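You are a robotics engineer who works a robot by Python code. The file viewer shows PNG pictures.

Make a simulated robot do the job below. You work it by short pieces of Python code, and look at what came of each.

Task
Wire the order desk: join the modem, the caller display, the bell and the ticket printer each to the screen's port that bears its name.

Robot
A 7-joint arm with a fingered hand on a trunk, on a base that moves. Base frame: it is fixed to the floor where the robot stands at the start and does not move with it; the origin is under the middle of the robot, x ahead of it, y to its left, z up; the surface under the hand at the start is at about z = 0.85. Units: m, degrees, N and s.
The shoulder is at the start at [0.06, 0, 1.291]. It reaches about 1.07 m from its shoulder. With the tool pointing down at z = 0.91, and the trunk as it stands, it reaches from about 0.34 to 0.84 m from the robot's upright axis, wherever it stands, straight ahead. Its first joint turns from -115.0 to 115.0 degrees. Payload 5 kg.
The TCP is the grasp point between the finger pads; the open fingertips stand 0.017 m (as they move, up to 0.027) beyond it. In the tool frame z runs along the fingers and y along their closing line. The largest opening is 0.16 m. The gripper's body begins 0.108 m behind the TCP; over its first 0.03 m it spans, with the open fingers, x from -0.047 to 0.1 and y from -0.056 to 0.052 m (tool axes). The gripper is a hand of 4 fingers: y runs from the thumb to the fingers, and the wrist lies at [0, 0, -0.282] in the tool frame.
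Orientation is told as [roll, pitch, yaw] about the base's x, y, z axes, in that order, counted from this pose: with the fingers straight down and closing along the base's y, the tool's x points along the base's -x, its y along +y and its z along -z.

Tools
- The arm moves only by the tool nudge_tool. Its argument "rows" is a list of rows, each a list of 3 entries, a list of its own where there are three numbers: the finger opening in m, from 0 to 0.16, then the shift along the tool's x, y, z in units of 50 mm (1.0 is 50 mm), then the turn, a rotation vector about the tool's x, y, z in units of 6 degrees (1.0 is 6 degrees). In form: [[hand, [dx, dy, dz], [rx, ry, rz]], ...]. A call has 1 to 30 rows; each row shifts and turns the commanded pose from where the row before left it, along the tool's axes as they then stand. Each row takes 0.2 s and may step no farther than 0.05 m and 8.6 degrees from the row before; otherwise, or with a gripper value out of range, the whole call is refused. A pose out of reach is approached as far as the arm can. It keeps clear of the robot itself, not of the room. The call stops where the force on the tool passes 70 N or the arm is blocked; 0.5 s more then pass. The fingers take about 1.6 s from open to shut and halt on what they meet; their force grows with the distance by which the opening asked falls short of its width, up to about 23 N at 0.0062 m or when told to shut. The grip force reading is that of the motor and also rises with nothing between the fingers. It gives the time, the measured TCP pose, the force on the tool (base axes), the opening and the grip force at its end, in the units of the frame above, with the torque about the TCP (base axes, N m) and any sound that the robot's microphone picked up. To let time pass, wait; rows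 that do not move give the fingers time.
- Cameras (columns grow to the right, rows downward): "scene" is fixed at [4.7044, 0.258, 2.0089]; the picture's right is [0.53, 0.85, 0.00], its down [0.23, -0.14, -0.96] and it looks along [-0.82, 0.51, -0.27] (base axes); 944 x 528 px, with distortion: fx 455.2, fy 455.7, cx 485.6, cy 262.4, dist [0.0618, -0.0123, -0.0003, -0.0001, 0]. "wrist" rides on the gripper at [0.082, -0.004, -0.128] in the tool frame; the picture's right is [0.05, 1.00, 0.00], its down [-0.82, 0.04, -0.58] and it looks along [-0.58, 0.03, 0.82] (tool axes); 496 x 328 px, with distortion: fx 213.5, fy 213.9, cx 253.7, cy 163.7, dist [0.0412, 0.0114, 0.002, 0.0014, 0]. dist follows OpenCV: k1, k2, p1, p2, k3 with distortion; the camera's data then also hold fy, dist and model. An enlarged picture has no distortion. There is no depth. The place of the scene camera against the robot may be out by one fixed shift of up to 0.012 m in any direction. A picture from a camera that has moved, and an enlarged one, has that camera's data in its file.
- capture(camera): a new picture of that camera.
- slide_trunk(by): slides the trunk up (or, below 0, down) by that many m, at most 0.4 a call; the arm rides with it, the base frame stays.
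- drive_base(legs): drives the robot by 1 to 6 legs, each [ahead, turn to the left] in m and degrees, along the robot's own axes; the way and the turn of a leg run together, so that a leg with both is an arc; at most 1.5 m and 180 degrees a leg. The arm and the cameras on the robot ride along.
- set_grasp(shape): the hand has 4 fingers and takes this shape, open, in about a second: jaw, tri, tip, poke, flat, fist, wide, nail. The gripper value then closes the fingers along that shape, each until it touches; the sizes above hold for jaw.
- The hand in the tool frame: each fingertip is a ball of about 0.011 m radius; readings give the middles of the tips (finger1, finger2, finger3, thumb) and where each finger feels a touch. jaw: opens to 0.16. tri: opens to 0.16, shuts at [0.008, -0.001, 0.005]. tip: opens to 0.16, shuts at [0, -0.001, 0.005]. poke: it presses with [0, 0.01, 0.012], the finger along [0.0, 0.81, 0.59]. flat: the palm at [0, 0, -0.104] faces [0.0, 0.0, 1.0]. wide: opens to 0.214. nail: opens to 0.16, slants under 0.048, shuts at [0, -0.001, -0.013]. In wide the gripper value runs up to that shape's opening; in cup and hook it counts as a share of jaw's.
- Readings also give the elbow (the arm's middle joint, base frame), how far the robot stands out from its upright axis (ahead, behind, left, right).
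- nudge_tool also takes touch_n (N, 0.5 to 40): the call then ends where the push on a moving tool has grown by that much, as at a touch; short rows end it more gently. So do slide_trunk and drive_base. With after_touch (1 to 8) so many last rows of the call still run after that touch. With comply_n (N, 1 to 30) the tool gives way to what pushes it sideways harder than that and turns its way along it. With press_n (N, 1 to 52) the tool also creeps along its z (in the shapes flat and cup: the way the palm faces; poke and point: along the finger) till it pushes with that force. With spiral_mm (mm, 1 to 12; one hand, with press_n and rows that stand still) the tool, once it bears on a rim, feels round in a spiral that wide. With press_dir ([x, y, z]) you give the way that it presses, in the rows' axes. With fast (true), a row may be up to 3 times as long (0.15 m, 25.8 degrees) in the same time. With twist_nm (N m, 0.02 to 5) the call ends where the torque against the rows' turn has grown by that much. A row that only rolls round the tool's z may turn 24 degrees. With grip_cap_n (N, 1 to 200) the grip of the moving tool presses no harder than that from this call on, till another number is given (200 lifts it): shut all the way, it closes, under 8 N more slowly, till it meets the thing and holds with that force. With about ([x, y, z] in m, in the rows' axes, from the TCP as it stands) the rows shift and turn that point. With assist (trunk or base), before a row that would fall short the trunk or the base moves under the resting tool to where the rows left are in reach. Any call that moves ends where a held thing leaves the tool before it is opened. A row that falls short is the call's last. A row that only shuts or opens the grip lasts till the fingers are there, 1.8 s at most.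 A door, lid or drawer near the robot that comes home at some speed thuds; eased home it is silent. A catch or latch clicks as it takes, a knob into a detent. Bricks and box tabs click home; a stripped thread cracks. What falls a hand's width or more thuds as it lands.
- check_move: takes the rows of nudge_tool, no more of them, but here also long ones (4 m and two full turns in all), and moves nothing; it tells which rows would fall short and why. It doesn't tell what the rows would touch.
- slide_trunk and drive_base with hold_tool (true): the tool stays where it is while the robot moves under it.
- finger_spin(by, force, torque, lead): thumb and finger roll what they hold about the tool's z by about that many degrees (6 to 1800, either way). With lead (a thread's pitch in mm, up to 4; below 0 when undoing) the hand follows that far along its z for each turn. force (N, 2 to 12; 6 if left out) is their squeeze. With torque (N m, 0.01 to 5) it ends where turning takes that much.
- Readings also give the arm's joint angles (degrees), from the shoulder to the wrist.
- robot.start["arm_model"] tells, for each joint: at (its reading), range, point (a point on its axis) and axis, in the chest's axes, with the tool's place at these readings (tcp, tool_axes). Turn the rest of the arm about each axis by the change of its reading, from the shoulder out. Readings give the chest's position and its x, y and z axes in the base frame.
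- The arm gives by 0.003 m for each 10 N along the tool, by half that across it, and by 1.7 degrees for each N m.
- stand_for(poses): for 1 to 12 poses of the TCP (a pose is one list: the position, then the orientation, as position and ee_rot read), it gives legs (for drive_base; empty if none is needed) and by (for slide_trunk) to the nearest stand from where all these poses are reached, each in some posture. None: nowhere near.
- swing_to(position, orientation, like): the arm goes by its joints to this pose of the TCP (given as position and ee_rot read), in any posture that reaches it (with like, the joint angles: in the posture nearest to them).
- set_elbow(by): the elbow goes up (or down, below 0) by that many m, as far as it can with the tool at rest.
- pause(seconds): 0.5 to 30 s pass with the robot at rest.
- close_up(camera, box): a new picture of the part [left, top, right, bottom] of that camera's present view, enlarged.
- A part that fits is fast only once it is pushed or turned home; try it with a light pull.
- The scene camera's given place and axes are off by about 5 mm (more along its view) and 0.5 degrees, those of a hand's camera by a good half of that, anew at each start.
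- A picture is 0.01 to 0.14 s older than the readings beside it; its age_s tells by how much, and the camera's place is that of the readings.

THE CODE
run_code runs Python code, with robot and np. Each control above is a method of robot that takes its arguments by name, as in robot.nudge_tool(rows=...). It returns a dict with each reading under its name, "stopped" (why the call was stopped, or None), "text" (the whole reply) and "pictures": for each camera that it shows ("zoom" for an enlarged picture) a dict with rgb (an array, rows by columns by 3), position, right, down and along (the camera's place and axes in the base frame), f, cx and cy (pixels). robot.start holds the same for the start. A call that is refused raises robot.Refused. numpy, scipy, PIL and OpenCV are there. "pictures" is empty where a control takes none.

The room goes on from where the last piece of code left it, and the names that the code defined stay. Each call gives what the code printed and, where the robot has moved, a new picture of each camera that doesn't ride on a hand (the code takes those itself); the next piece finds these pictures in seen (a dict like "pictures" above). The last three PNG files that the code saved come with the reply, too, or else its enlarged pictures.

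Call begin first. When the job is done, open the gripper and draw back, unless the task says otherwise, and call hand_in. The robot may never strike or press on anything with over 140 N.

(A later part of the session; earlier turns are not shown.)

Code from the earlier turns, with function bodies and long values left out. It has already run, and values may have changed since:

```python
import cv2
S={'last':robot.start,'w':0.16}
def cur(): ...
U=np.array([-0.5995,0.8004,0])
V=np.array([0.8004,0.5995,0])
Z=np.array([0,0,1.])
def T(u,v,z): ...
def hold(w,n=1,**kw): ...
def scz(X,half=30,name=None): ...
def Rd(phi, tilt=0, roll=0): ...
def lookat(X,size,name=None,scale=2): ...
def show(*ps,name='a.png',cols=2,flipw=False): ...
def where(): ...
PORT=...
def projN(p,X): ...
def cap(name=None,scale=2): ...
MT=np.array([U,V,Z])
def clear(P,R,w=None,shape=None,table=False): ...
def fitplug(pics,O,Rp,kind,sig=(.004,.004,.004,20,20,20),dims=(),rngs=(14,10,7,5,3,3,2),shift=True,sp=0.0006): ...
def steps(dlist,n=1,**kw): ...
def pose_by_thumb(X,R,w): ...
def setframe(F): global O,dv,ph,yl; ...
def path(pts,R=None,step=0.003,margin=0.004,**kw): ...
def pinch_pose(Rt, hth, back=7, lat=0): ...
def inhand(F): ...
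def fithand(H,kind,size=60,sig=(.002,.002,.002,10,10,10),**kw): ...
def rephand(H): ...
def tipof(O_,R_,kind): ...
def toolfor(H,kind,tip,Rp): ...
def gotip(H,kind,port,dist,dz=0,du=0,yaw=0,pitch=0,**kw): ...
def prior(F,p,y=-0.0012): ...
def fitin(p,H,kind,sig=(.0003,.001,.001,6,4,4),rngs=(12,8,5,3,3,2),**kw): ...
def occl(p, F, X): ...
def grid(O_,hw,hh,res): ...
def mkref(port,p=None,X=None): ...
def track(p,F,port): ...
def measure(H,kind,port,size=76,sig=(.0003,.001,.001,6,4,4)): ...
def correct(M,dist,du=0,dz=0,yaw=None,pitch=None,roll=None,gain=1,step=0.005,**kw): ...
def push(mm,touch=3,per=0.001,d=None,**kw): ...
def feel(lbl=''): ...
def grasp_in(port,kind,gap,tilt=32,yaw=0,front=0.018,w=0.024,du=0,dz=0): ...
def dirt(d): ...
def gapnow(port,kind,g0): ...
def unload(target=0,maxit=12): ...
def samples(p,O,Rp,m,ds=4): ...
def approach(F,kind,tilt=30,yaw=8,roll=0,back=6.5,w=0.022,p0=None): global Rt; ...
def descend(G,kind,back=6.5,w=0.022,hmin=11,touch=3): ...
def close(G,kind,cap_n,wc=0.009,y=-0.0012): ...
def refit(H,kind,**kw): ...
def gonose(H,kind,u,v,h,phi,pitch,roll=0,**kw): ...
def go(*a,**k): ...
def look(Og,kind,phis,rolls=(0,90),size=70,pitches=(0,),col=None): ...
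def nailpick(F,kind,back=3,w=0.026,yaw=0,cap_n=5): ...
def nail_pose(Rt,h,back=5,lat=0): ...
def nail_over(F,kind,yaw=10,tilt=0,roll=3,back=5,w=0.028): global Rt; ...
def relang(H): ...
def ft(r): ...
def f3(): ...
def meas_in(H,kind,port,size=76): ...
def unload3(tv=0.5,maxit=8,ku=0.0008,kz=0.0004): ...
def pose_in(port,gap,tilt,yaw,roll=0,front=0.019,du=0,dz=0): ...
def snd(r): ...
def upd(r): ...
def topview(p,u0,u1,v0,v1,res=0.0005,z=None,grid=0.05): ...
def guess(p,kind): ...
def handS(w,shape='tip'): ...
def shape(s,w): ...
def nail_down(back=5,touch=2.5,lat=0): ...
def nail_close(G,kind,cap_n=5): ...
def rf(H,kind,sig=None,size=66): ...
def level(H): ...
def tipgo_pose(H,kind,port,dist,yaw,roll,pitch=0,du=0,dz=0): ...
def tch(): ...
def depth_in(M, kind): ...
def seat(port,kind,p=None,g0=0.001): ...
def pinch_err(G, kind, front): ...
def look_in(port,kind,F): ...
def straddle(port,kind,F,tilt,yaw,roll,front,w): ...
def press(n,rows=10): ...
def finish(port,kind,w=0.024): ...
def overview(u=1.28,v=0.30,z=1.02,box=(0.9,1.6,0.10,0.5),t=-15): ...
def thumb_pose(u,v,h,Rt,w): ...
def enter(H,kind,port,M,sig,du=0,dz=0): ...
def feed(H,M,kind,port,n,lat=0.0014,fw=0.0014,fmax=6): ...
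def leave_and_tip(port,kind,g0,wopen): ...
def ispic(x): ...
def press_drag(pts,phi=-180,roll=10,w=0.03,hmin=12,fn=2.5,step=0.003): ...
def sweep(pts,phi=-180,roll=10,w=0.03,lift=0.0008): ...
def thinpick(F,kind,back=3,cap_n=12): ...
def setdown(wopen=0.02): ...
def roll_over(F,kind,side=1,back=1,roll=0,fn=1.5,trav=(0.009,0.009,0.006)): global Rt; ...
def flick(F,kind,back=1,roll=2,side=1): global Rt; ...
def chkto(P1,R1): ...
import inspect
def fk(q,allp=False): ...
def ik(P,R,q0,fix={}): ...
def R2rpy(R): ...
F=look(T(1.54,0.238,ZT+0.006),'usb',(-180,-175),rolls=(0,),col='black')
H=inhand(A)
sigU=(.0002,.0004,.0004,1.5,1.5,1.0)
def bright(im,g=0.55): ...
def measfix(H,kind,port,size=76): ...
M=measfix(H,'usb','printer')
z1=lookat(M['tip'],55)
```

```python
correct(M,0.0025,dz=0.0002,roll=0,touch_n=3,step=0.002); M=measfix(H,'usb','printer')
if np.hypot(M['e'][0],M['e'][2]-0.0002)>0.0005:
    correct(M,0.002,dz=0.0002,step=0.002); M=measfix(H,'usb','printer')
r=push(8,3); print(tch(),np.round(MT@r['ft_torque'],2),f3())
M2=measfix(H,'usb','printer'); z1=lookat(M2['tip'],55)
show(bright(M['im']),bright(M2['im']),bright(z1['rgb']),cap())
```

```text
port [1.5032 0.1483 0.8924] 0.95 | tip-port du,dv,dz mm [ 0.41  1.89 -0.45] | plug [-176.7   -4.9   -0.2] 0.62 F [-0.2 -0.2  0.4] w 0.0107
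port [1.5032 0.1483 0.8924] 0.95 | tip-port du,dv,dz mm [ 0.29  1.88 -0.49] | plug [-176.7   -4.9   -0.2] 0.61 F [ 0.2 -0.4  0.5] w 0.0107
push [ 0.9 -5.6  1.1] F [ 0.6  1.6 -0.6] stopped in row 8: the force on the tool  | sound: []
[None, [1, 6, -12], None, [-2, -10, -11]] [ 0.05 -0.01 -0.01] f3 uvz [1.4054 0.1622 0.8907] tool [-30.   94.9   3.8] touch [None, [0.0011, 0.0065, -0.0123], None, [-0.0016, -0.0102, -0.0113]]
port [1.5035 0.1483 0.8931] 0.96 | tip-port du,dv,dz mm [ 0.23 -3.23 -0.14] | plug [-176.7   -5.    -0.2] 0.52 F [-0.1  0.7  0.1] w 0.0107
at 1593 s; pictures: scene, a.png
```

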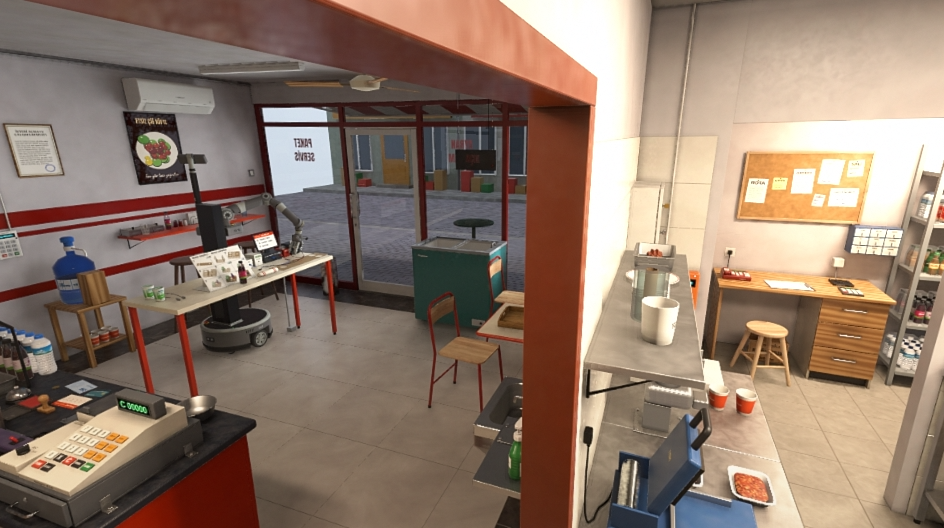

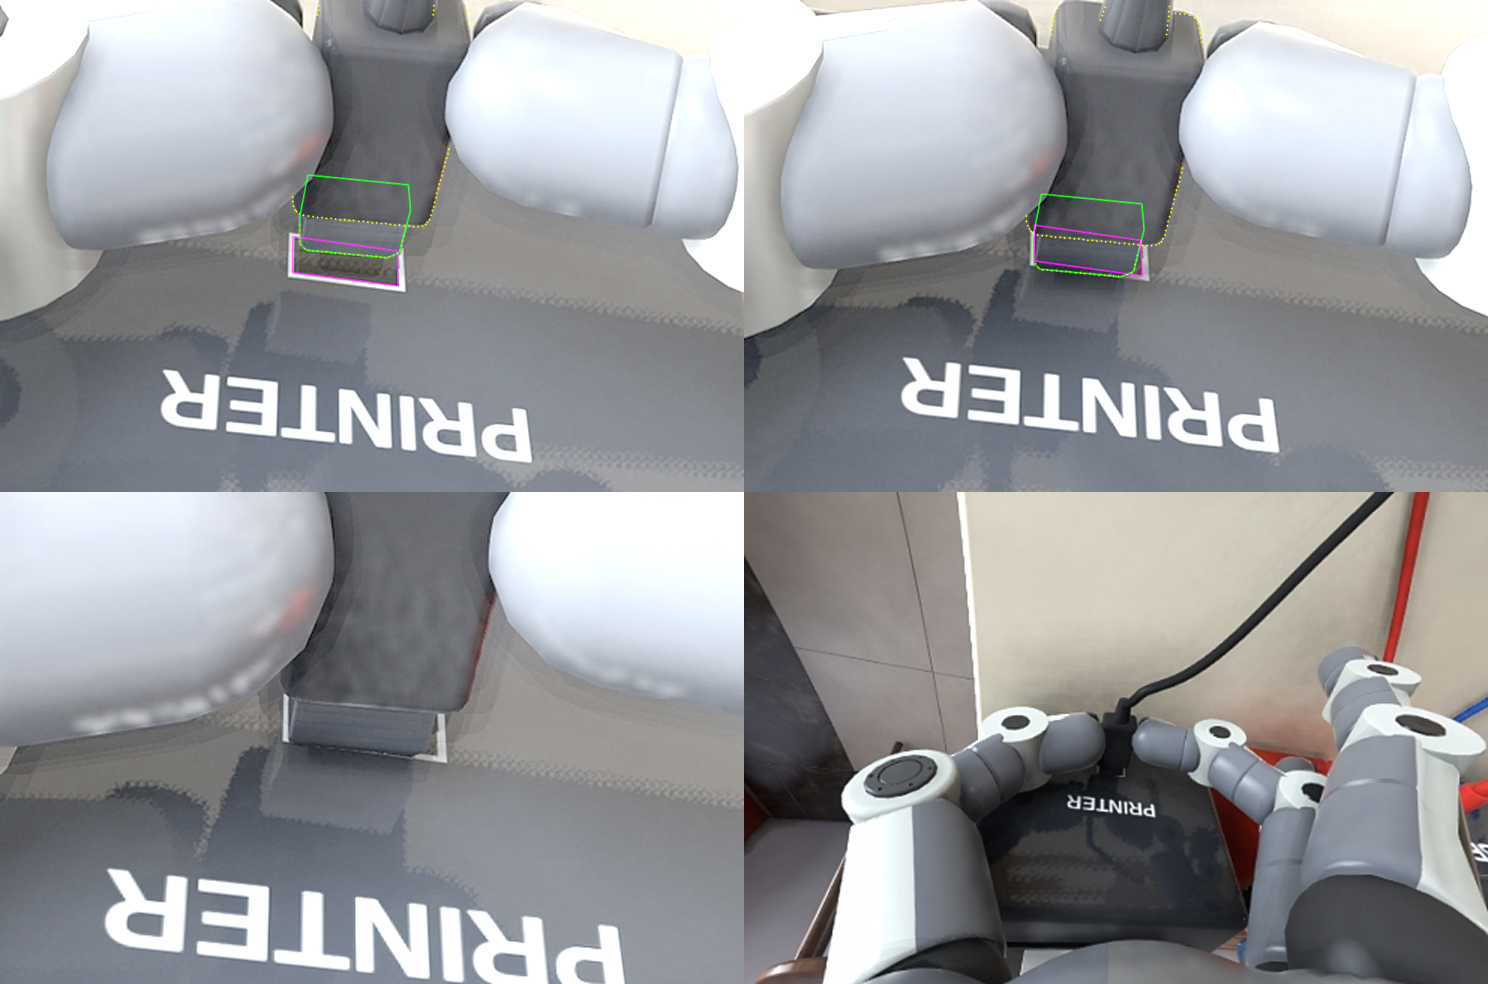

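```python
z0=lookat(M2['tip'],36)
steps([V*0.001]*2); steps([-Z*0.0008-U*0.0002]*2); upd(robot.pause(seconds=0.5)); M=measfix(H,'usb','printer'); z1=lookat(M['tip'],36)
r=push(6,3); print(tch(),np.round(MT@r['ft_torque'],2),f3())
M2=measfix(H,'usb','printer'); z2=lookat(M2['tip'],36)
show(bright(z0['rgb']),bright(z1['rgb']),bright(z2['rgb']),bright(M2['im']))
```

```text
port [1.5032 0.1483 0.8928] 0.94 | tip-port du,dv,dz mm [-0.18 -1.72 -1.16] | plug [-176.7   -5.    -0.2] 0.54 F [ 0.1 -0.  -0.2] w 0.0107
push [ 0.8 -2.3  0.4] F [-0.3  1.2  0.8] stopped in row 6: the force on the tool  | sound: []
[None, [1, 5, -12], None, [-2, -11, -11]] [-0.01  0.03  0.  ] f3 uvz [1.4044 0.1611 0.889 ] tool [-30.   94.9   3.8] touch [None, [0.0014, 0.005, -0.0124], None, [-0.0021, -0.0112, -0.0114]]
port [1.5028 0.1483 0.8925] 0.98 | tip-port du,dv,dz mm [ 0.21 -5.06 -0.74] | plug [-176.6   -5.    -0.2] 0.28 F [0.2 0.7 0. ] w 0.0101
at 1598 s; pictures: scene, a.png
```

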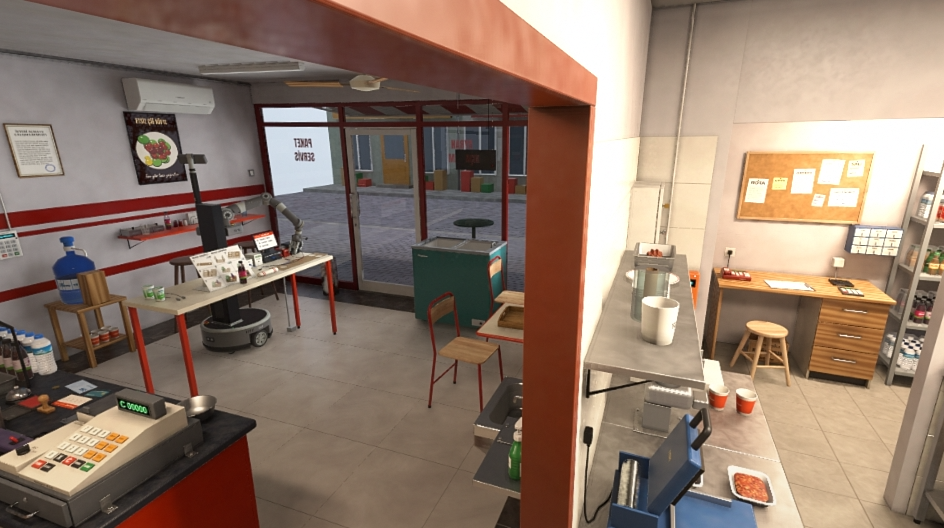

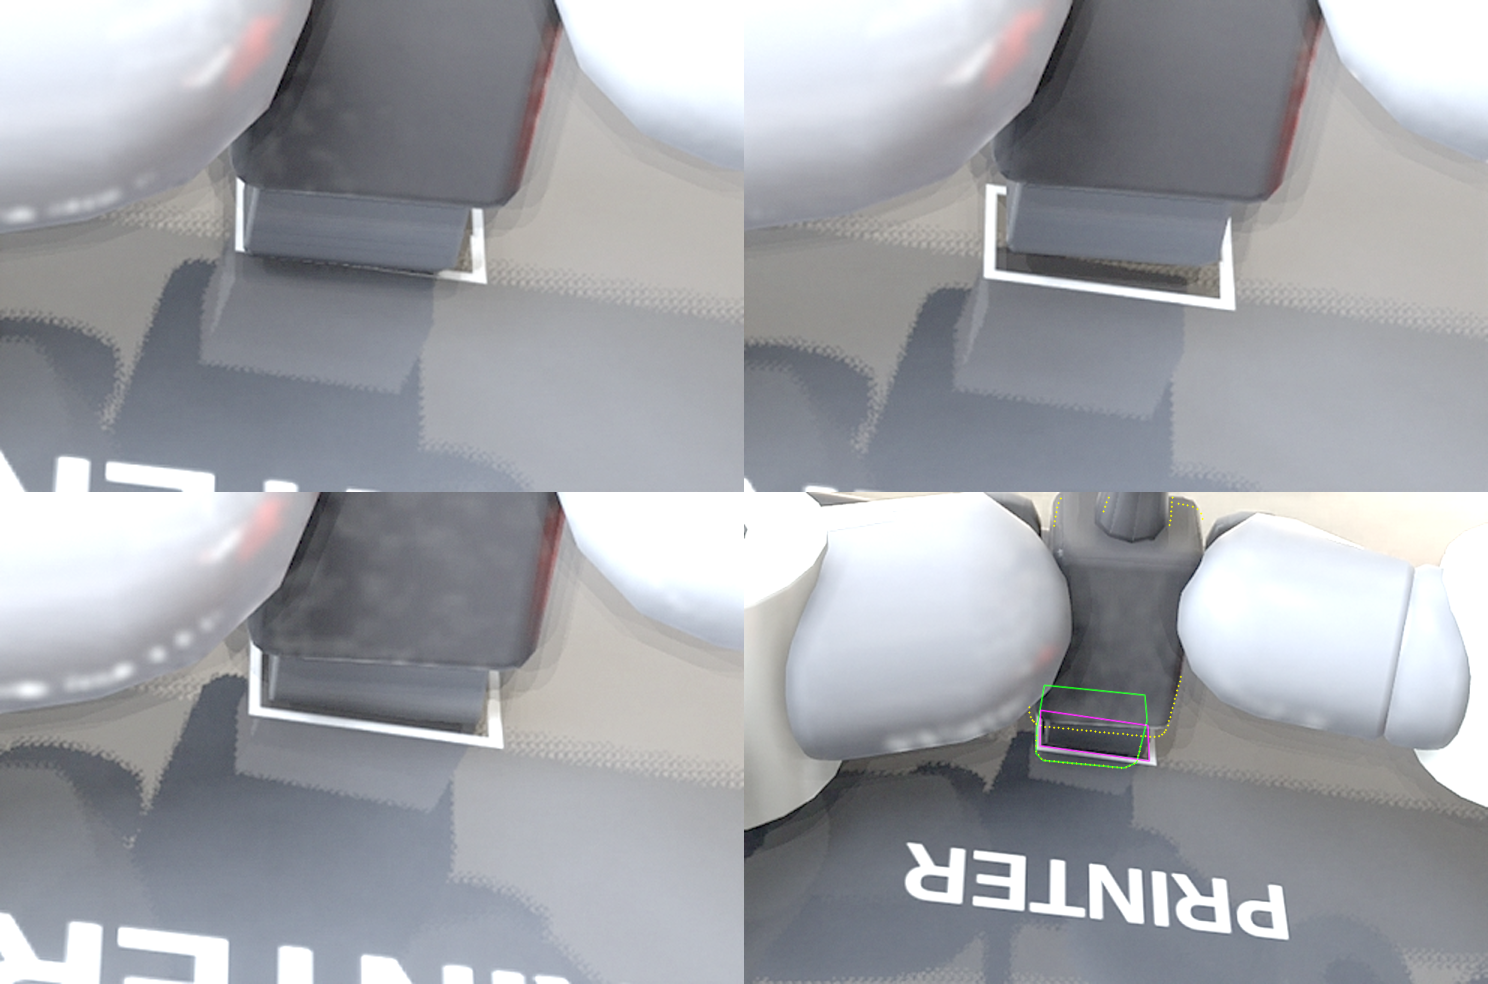

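```python
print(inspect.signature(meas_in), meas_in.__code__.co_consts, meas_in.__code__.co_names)
M3=meas_in(H,'usb','printer'); depth_in(M3,'usb'); print(np.round(inhand(M3)[0]*1000,1),relang(inhand(M3)))
print([(float(c[0]),c[1],c[2]) for c in clear(*cur())[:3]])
show(bright(M3['im']),bright(lookat(M3['O'],110)['rgb']),scz(T(*PORT['printer'])+V*0.02,8))
```

```text
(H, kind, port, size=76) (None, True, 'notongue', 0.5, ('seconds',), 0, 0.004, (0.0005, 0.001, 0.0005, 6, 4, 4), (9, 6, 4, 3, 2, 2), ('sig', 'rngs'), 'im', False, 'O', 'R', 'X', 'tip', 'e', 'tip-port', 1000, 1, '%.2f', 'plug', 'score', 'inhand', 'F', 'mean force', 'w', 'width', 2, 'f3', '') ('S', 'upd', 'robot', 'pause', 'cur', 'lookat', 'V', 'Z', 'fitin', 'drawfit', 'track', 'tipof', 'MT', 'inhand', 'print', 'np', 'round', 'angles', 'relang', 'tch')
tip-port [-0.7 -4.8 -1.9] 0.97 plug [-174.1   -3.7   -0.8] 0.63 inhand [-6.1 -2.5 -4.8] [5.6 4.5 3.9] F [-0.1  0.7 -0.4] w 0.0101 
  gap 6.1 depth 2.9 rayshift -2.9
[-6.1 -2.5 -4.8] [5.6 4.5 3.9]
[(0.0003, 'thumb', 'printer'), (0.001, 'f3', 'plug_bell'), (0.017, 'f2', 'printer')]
at 1598 s; pictures: scene, a.png
```

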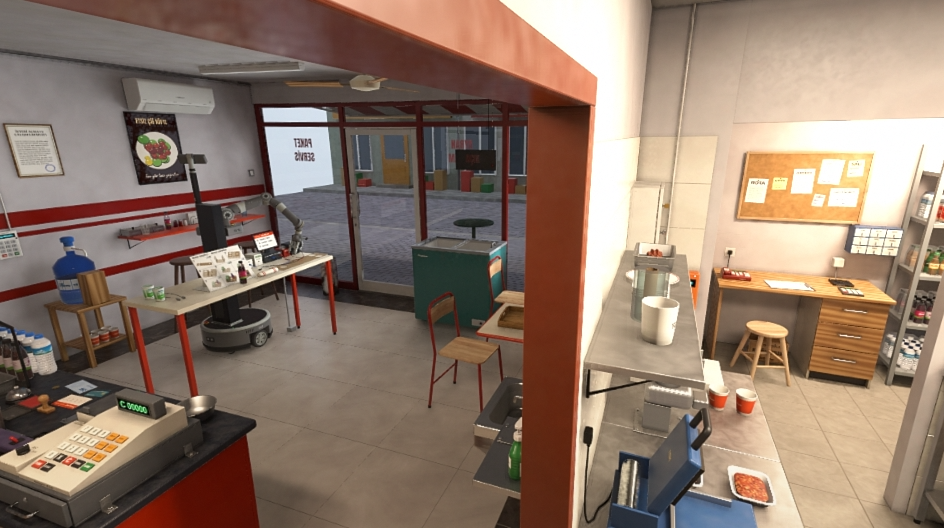

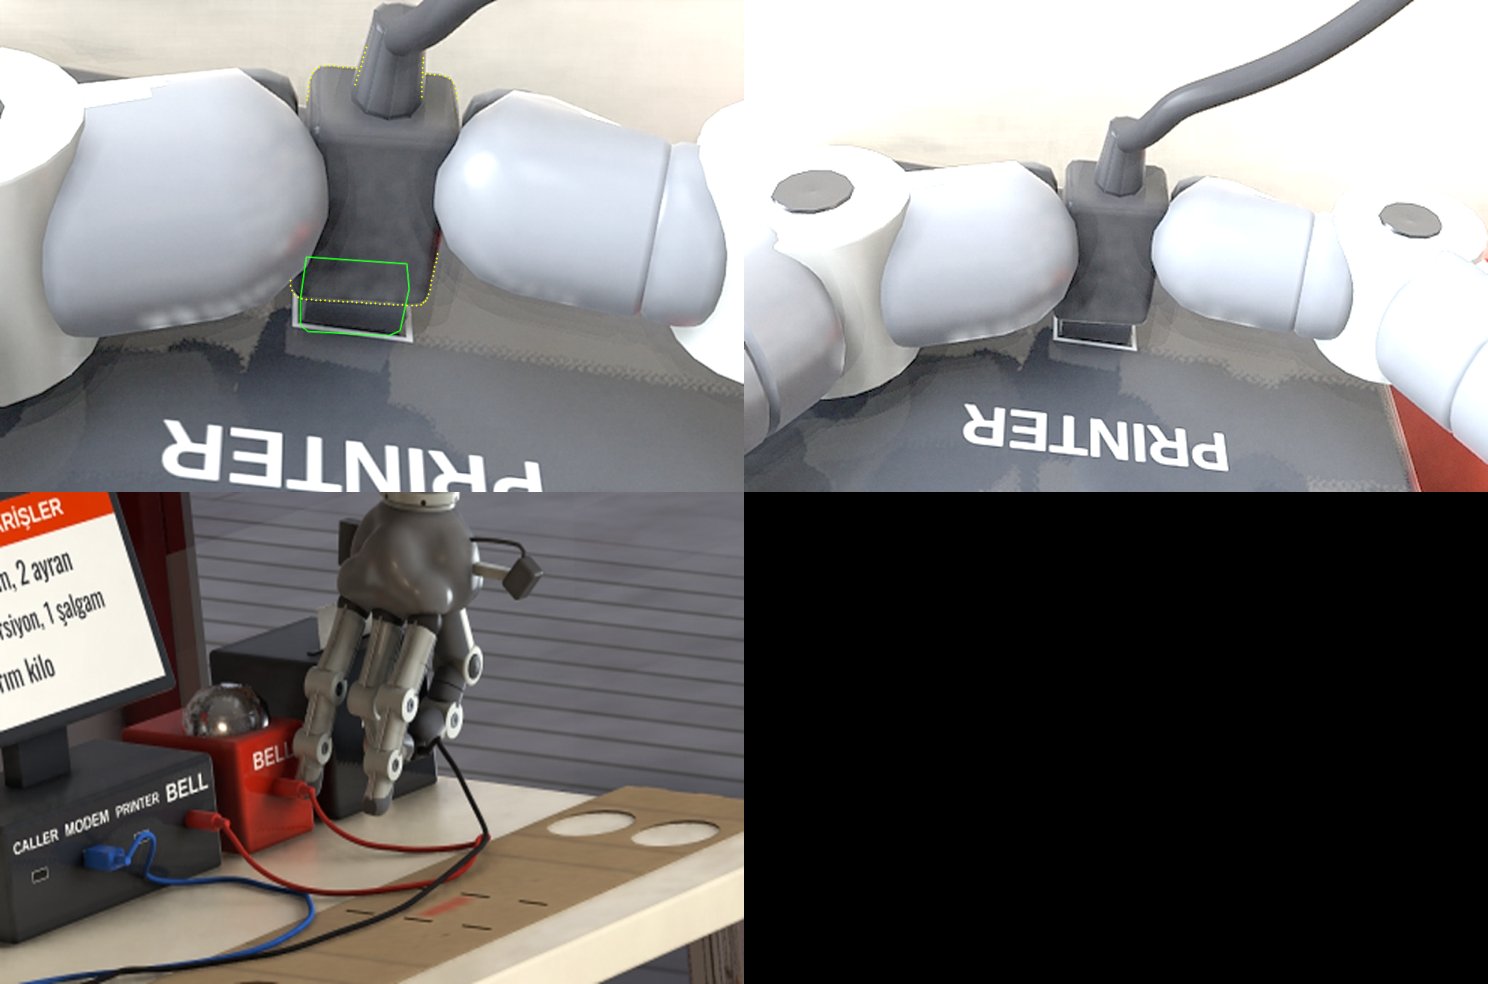

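```python
H=inhand(M3)
out=feed(H,M3,'usb','printer',2)
print(type(out),len(out),[type(o) for o in out]); print(f3())
```

```text
tip-port [-1.3 -6.1 -2.3] 0.95 plug [-175.9   -4.8    0.3] 0.73 inhand [-6.1 -2.7 -4.7] [7.2 3.3 3.1] F [1.2 2.5 0.1] w 0.0101 
  gap 5.3 depth 3.7 rayshift -3.7
   [None, [0, 6, -12], None, [-3, -11, -8]]
tip-port [-1.4 -6.7 -2.5] 0.94 plug [-176.3   -4.2   -0.5] 0.72 inhand [-5.8 -2.7 -4.5] [7.6 3.9 3.7] F [3.4 6.6 0.5] w 0.0101 
  gap 4.9 depth 4.1 rayshift -4.0
   [None, [1, 6, -12], None, [-3, -11, -9]]
<class 'tuple'> 2 [<class 'dict'>, <class 'list'>]
f3 uvz [1.4016 0.1585 0.8888] tool [-30.   94.9   3.8] touch [None, [0.0008, 0.0062, -0.0121], None, [-0.0032, -0.0112, -0.0087]]
at 1601 s; pictures: scene, 1773_zoom.png, 1776_zoom.png
```

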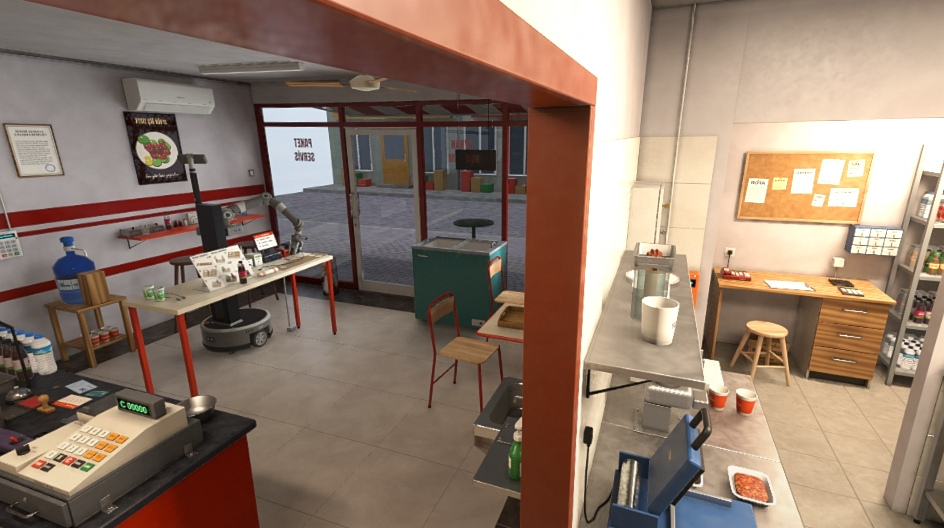

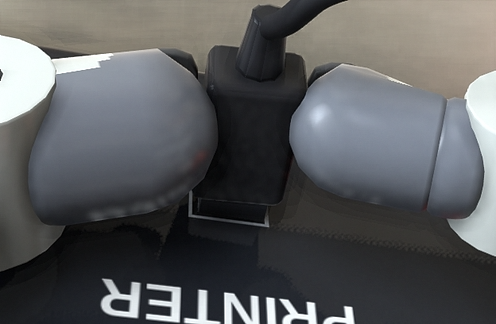

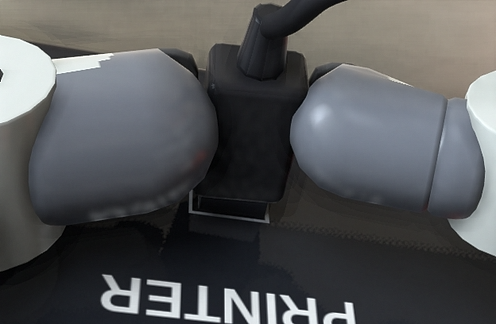

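```python
tq=[];ff=[]
for i in range(4):
    r=upd(robot.pause(seconds=0.5)); tq.append(r['ft_torque']); ff.append(r['mean force'])
tq=np.mean(tq,0); ff=np.mean(ff,0); print('F uvz',MT@ff,'torque xyz',tq,'Tz',tq[2])
P,R=cur()
for nm,x in(('tip',tipof(*inhand(out[0]),'usb')),('thumbk',np.array([-0.015,-0.055,-0.022])),('f3',np.array([-0.041,0.095,0.004])),('f3link',np.array([-0.043,0.058,-0.07]))):
    print(nm,np.cross(R@x,ff).round(3))
print([(float(c[0]),c[1],c[2]) for c in clear(*cur())[:3]])
show(bright(lookat(P+R@np.array([-0.015,-0.055,-0.022]),110)['rgb']),bright(cap()['rgb']))
```

```text
F uvz [2.8661 6.3073 0.2775] torque xyz [-0.035  0.055 -0.08 ] Tz -0.08
tip [-0.045  0.029 -0.081]
thumbk [-0.121  0.084 -0.397]
f3 [-0.065  0.009  0.576]
f3link [-0.491  0.255  0.315]
[(-0.0024, 'thumb', 'printer'), (-0.0018, 'f3', 'plug_bell'), (0.0147, 'f2', 'printer')]
at 1603 s; pictures: scene, a.png
```

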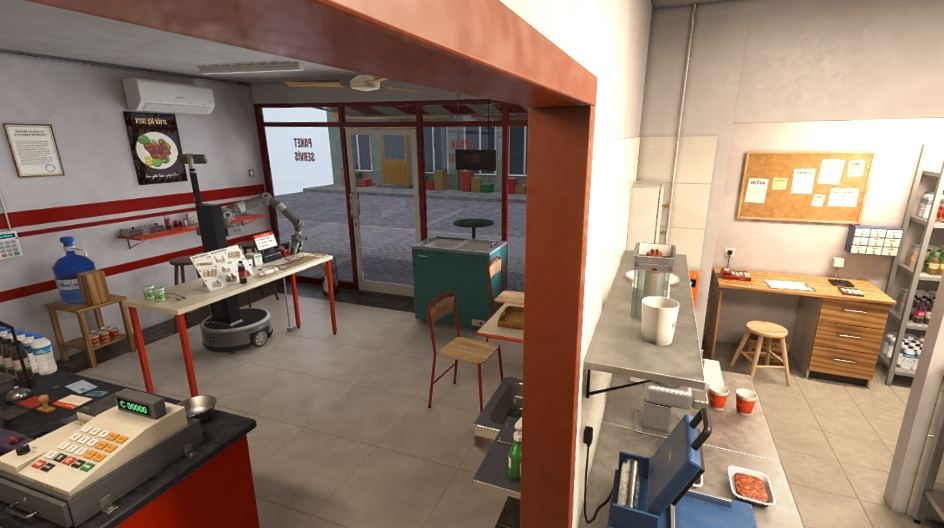

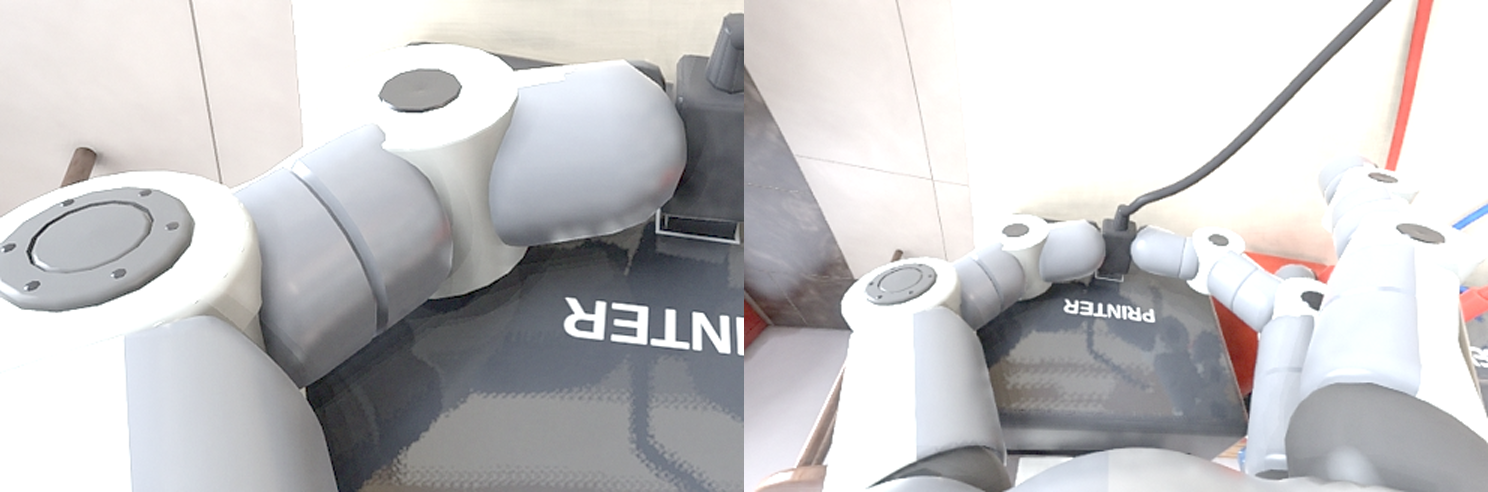

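```python
M3=out[0]; H=inhand(M3); ims=[]
for i in range(2):
    steps([Z*0.0006]*2); M3=meas_in(H,'usb','printer'); depth_in(M3,'usb'); H=inhand(M3); ims.append(bright(M3['im'])); print(np.round(S['last']['ft_torque'],2),tch())
show(*ims)
```

```text
tip-port [-1.3 -6.7 -2.5] 0.95 plug [-176.4   -2.1   -0.4] 0.74 inhand [-5.6 -2.9 -4.3] [7.7 6.  3.4] F [ 2.6  5.1 -0.3] w 0.01 
  gap 4.7 depth 4.3 rayshift -3.8
[-0.03  0.05 -0.08] [None, [1, 6, -13], None, [-3, -11, -8]]
tip-port [-1.  -5.9 -1.8] 0.98 plug [-176.7   -0.3   -0.5] 0.71 inhand [-5.6 -3.  -4. ] [8.  7.9 3.3] F [ 3.   2.5 -0.7] w 0.01 f3
  gap 4.9 depth 4.1 rayshift -2.6
[ 0.03  0.05 -0.07] [None, [1, 6, -13], [-37, 103, 7], [-3, -12, -8]]
at 1605 s; pictures: scene, a.png
```

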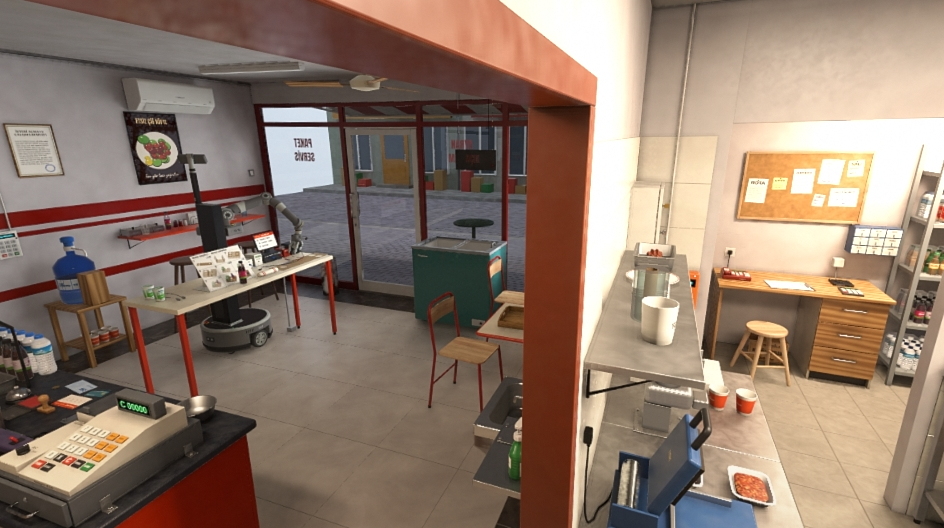

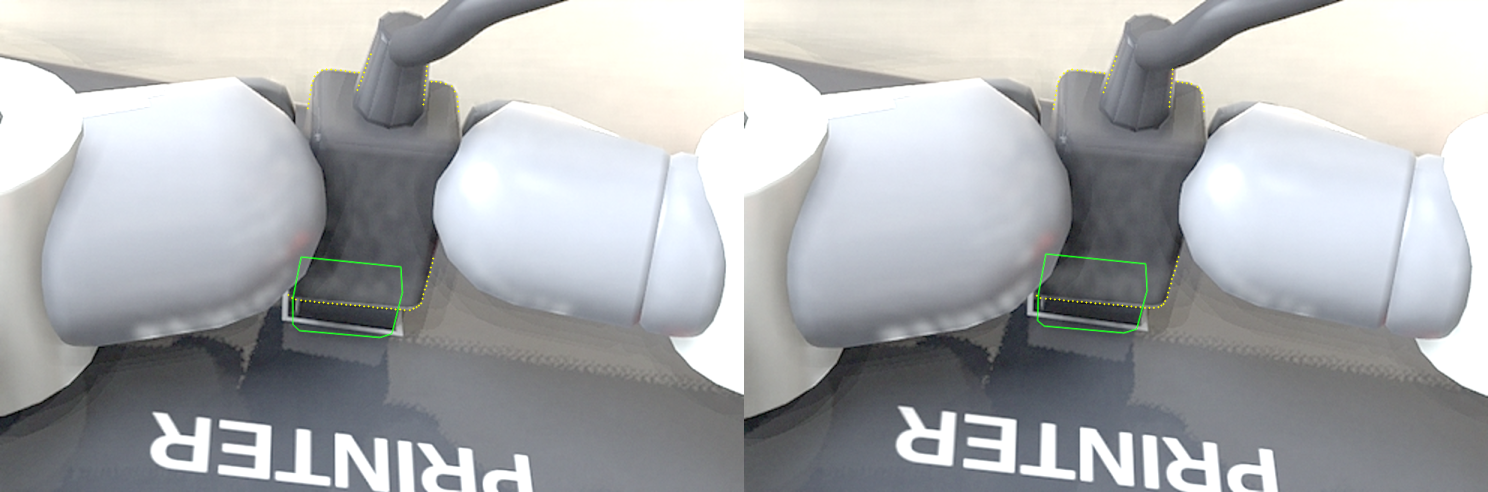

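```python
H=inhand(M3); ims=[]
for d in (U*0.001-V*0.0008, -V*0.001):
    steps([d/2]*2); M3=meas_in(H,'usb','printer'); depth_in(M3,'usb'); H=inhand(M3); ims.append(bright(M3['im'])); print(np.round(S['last']['ft_torque'],2),tch())
    if abs(MT@S['last']['mean force']).max()>7: break
show(*ims)
```

```text
tip-port [-0.5 -6.8  2.5] 0.96 plug [-177.1  -10.4    2.2] 0.73 inhand [-5.5 -3.  -4.8] [ 7.9 -2.6  2. ] F [1.6 4.4 0.2] w 0.0101 
  gap 1.1 depth 7.9 rayshift 1.4
[-0.02  0.   -0.05] [None, [1, 6, -13], None, [-2, -11, -10]]
tip-port [-0.3 -6.2  2.8] 0.97 plug [-176.6   -9.2   -0.3] 0.70 inhand [-4.8 -3.  -4.5] [ 7.5 -1.   4.4] F [2.  5.3 0.8] w 0.0105 f3
  gap 1.3 depth 7.7 rayshift 2.1
[-0.01  0.01 -0.02] [None, [1, 5, -13], [-40, 93, 5], [-2, -11, -10]]
at 1607 s; pictures: scene, a.png
```

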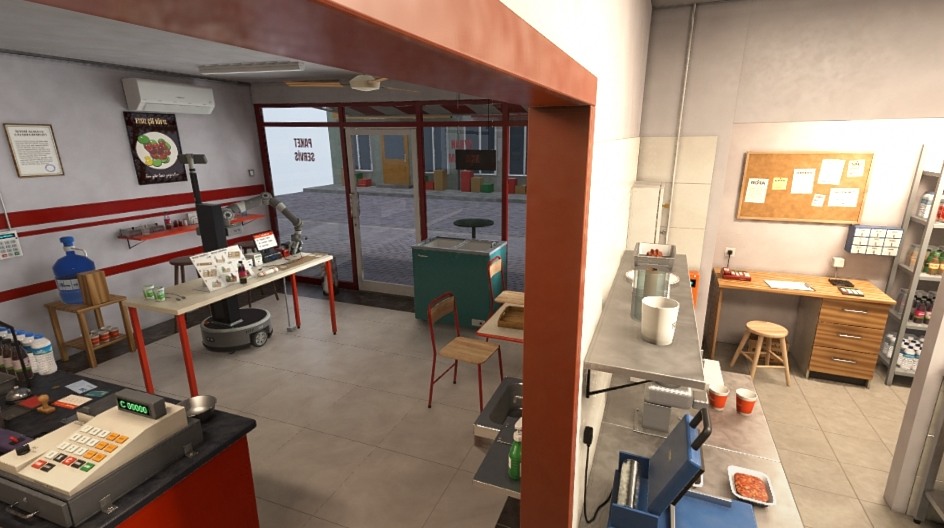

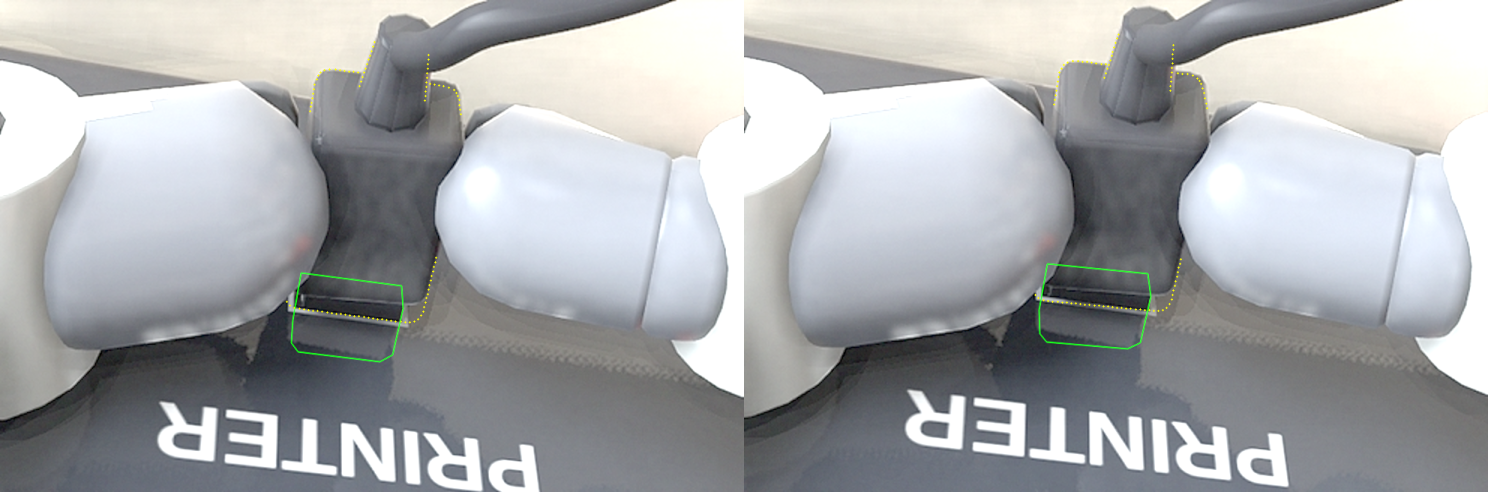

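```python
unload3(2.0)
Pq=cur()[0]+cur()[1]@H[0]
a=lookat(Pq,76)
r=hold(0.016,4); print(tch(),r['width']); b=lookat(Pq,76)
r=hold(0.021,4); print(tch(),r['width']); upd(robot.pause(seconds=1)); c=lookat(Pq,76)
show(bright(a['rgb']),bright(b['rgb']),bright(c['rgb']),cap())
```

```text
unload [1.5031 0.1691 0.8865] [-0.3  1.5  0.3]
[None, None, None, [0, -10, -12]] 0.0145
[None, None, None, None] 0.0177
at 1613 s; pictures: scene, a.png
```

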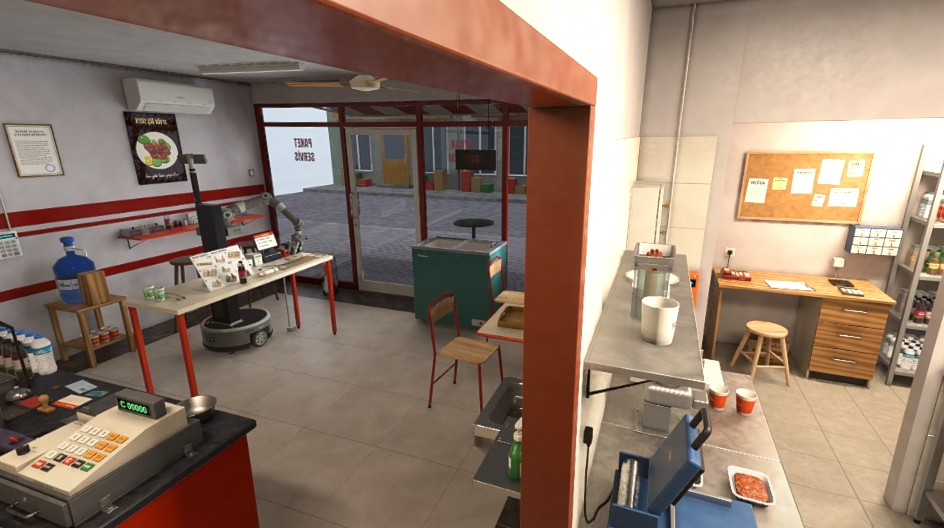

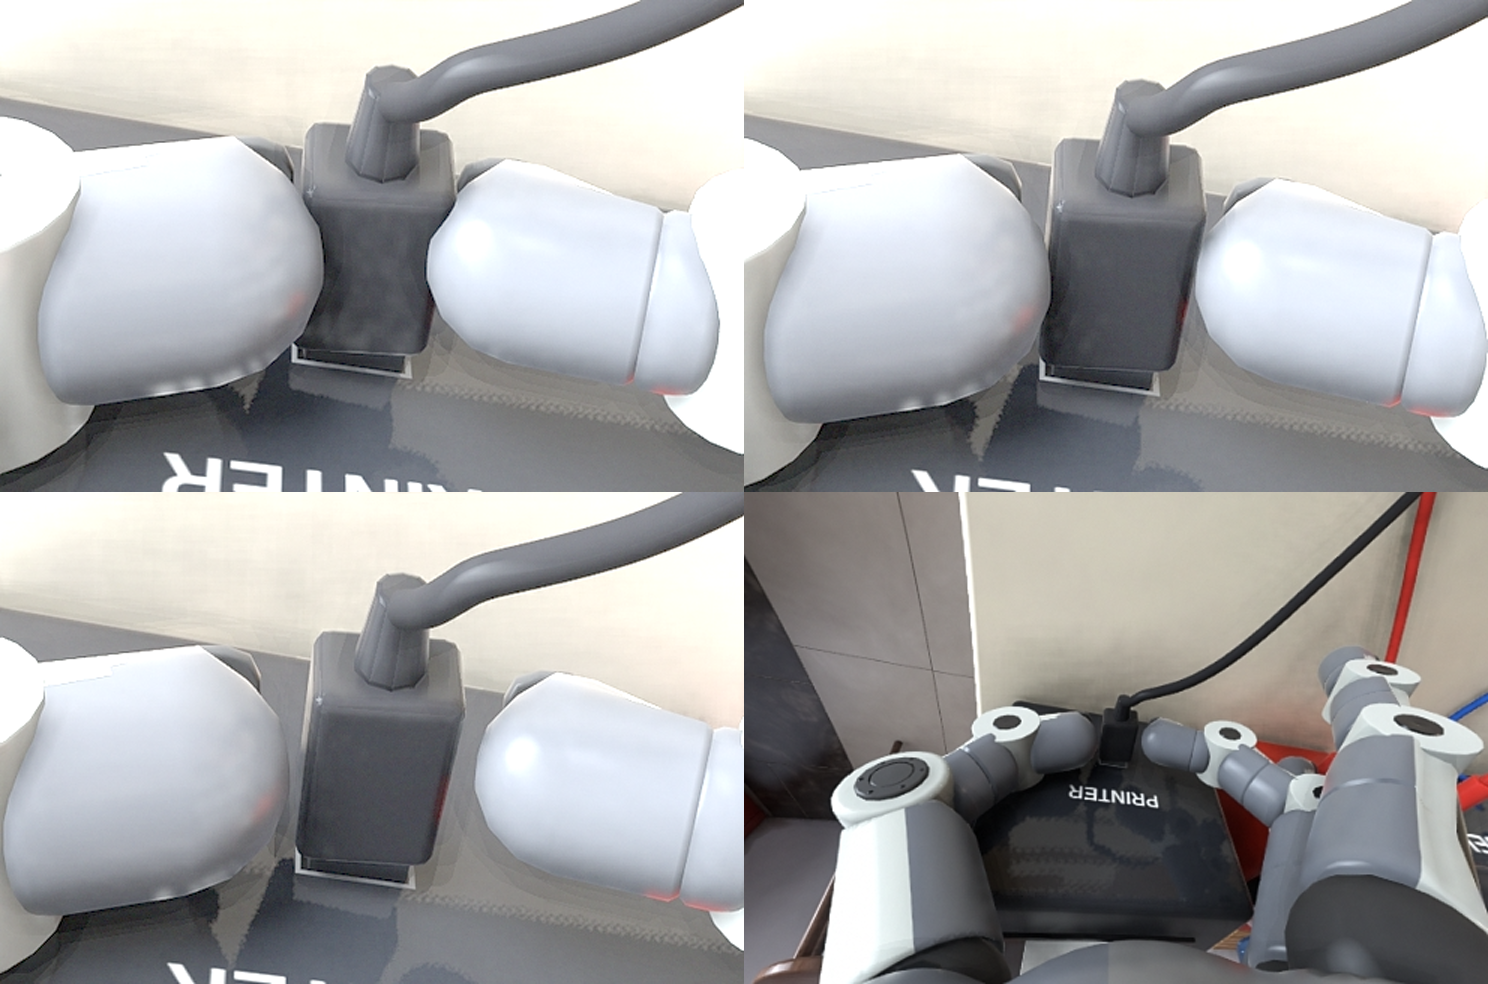

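```python
print(f3(),ft(S['last']))
_fitplug0=fitplug
DARK={'on':False}
def prep(p):
    # brighten the darks and paint out the bright port rim, so that a black plug's outline can be followed on a black face
    im=np.asarray(p['rgb']).astype('uint8').copy(); u,v,z=PORT[DARK['port']]; X=T(u,v,z)
    q=projN(p,[X+U*a*0.0095+Z*b*0.0065 for a,b in((-1,-1),(1,-1),(1,1),(-1,1))]); m=np.zeros(im.shape[:2],'uint8'); cv2.fillConvexPoly(m,q.round().astype(np.int32),1)
    g=im.mean(2); op=cv2.morphologyEx(im,cv2.MORPH_OPEN,cv2.getStructuringElement(cv2.MORPH_ELLIPSE,(9,9))); im[m>0]=op[m>0]
    d=dict(p); d['rgb']=bright(im); return d
def fitplug(pics,*a,**k):
    if not DARK['on']: return _fitplug0(pics,*a,**k)
    F=_fitplug0([prep(p) for p in pics],*a,**k); F['pics']=pics; return F
r=hold(0.026,4); print(tch(),f3())
zt=-cur()[1][:,2]
r=steps([zt*0.004+V*0.001]*9,touch_n=4); print(r['stopped'],tch(),r['contact_force'])
u=PORT['printer'][0]
go(u+0.003,0.23,0.945,Rd(-180,5),margin=0.003,ang=4)
shape('tip',0.05)
go(u,0.212,0.925,Rd(-180,-3),w=0.05,margin=0.003); upd(robot.pause(seconds=0.5))
DARK.update(on=True,port='printer')
F=seat('printer','usb',g0=0.004)
show(bright(F['im']),prep(F['pics'][0]))
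```

```text
f3 uvz [1.403  0.1548 0.8914] tool [-30.8  95.    3.8] touch None w 0.0177 g 0.1 f1 [30.0, 96.4, 4.0] f2 [0.8, 18.6, -12.0] f3 [-30.8, 95.0, 3.8] th [0.5, -24.0, -14.2]
[None, None, [-37, 118, 1], [-13, -49, -19]] f3 uvz [1.4012 0.1582 0.8919] tool [-29.3 108.1  -2.2] touch [None, None, [-0.0371, 0.1184, 0.001], [-0.0131, -0.0493, -0.0189]]
stopped in row 2: the force on the tool changed by as much as was asked; the commanded pose now lies on the row's line, as far along as the tool got [None, [-6, 18, -6], [-36, 131, -7], None] [-10.6, 16.6, -8.3]
Traceback (most recent call last):
  File "code222", line 17, in <module>
    go(u+0.003,0.23,0.945,Rd(-180,5),margin=0.003,ang=4)
    ~~^^^^^^^^^^^^^^^^^^^^^^^^^^^^^^^^^^^^^^^^^^^^^^^^^^
  File "code82", line 4, in go
    r=_go(*a,**k)
  File "code33", line 60, in go
    if c[0]<margin: raise Exception('too close %s'%(c,))
                    ^^^^^^^^^^^^^^^^^^^^^^^^^^^^^^^^^^^^
Exception: too close (np.float64(-0.0036), 'f3', 'plug_bell')
at 1615 s; pictures: scene
```

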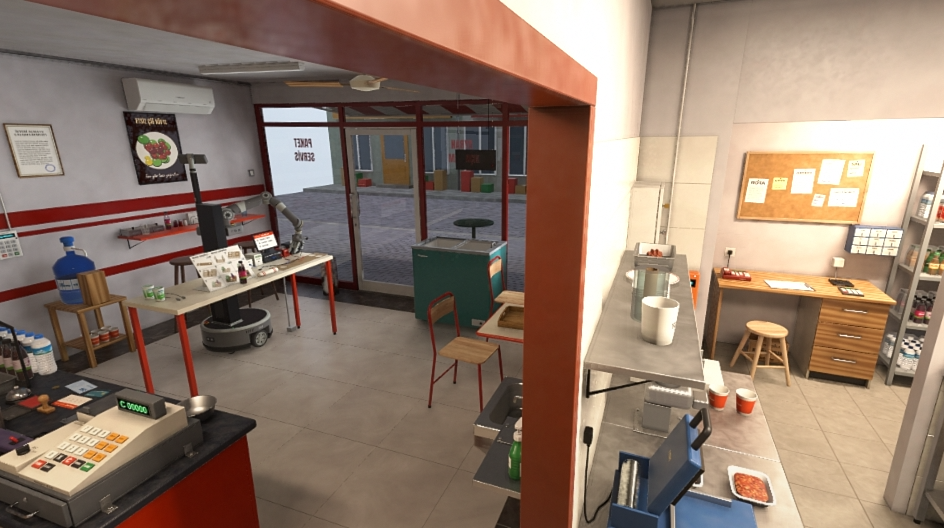

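```python
print(S['last']['text']); print(MT@S['last']['contact_force'],f3()); where()
P,R=cur()
show(bright(lookat(T(*PORT['printer'])+V*0.015,90)['rgb']),cap(),scz(T(*PORT['bell'])+V*0.02+U*0.02,6))
```

```text
t: 1615.2
position: [-0.1533, 1.0371, 0.8836]
ee_rot: [-2.1, -7.1, -132.3]
contact_force: [-10.6, 16.6, -8.3]
ft_torque: [0.84, 0.77, -0.24]
width: 0.0265
gripper_force: 0.0
shape: nail
fingertips: [[0.0303, 0.1253, -0.015], [-0.0007, 0.0243, -0.0103], [-0.0303, 0.1188, -0.0092], [-0.0001, -0.0265, -0.0145]]
touch: [-, [-0.0059, 0.0175, -0.0061], [-0.0363, 0.1312, -0.0074], -]
joint angles: [23.6, 67.1, -41.2, 86.3, 38.7, 65.1, 65.8]
elbow: [-0.3266, 0.8225, 1.4115]
joints allow a turn about the tool's z of: [130.0, -300.0]
trunk travel left (down, up): [-0.895, 0.095]
robot x, y, heading: [-0.2279, 0.4115, 127.8]
stands out: [0.54, 0.302, 0.345, 0.564]
chest position: [-0.2276, 0.4151, 1.2859]
chest axes: [[-0.611, 0.7917, -0.0018], [-0.7917, -0.611, 0.0007], [-0.0006, 0.0019, 1.0]]
stopped in row 2: the force on the tool changed by as much as was asked; the commanded pose now lies on the row's line, as far along as the tool got
[19.6413  1.4675 -8.3   ] f3 uvz [1.4032 0.1595 0.8921] tool [-30.3 118.8  -9.2] touch [None, [-0.0059, 0.0175, -0.0061], [-0.0363, 0.1312, -0.0074], None]
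TCP uvz [1.5256 0.166  0.8836] robot uv [ 1.0696 -0.2687] hd 127.8
at 1615 s; pictures: a.png
```

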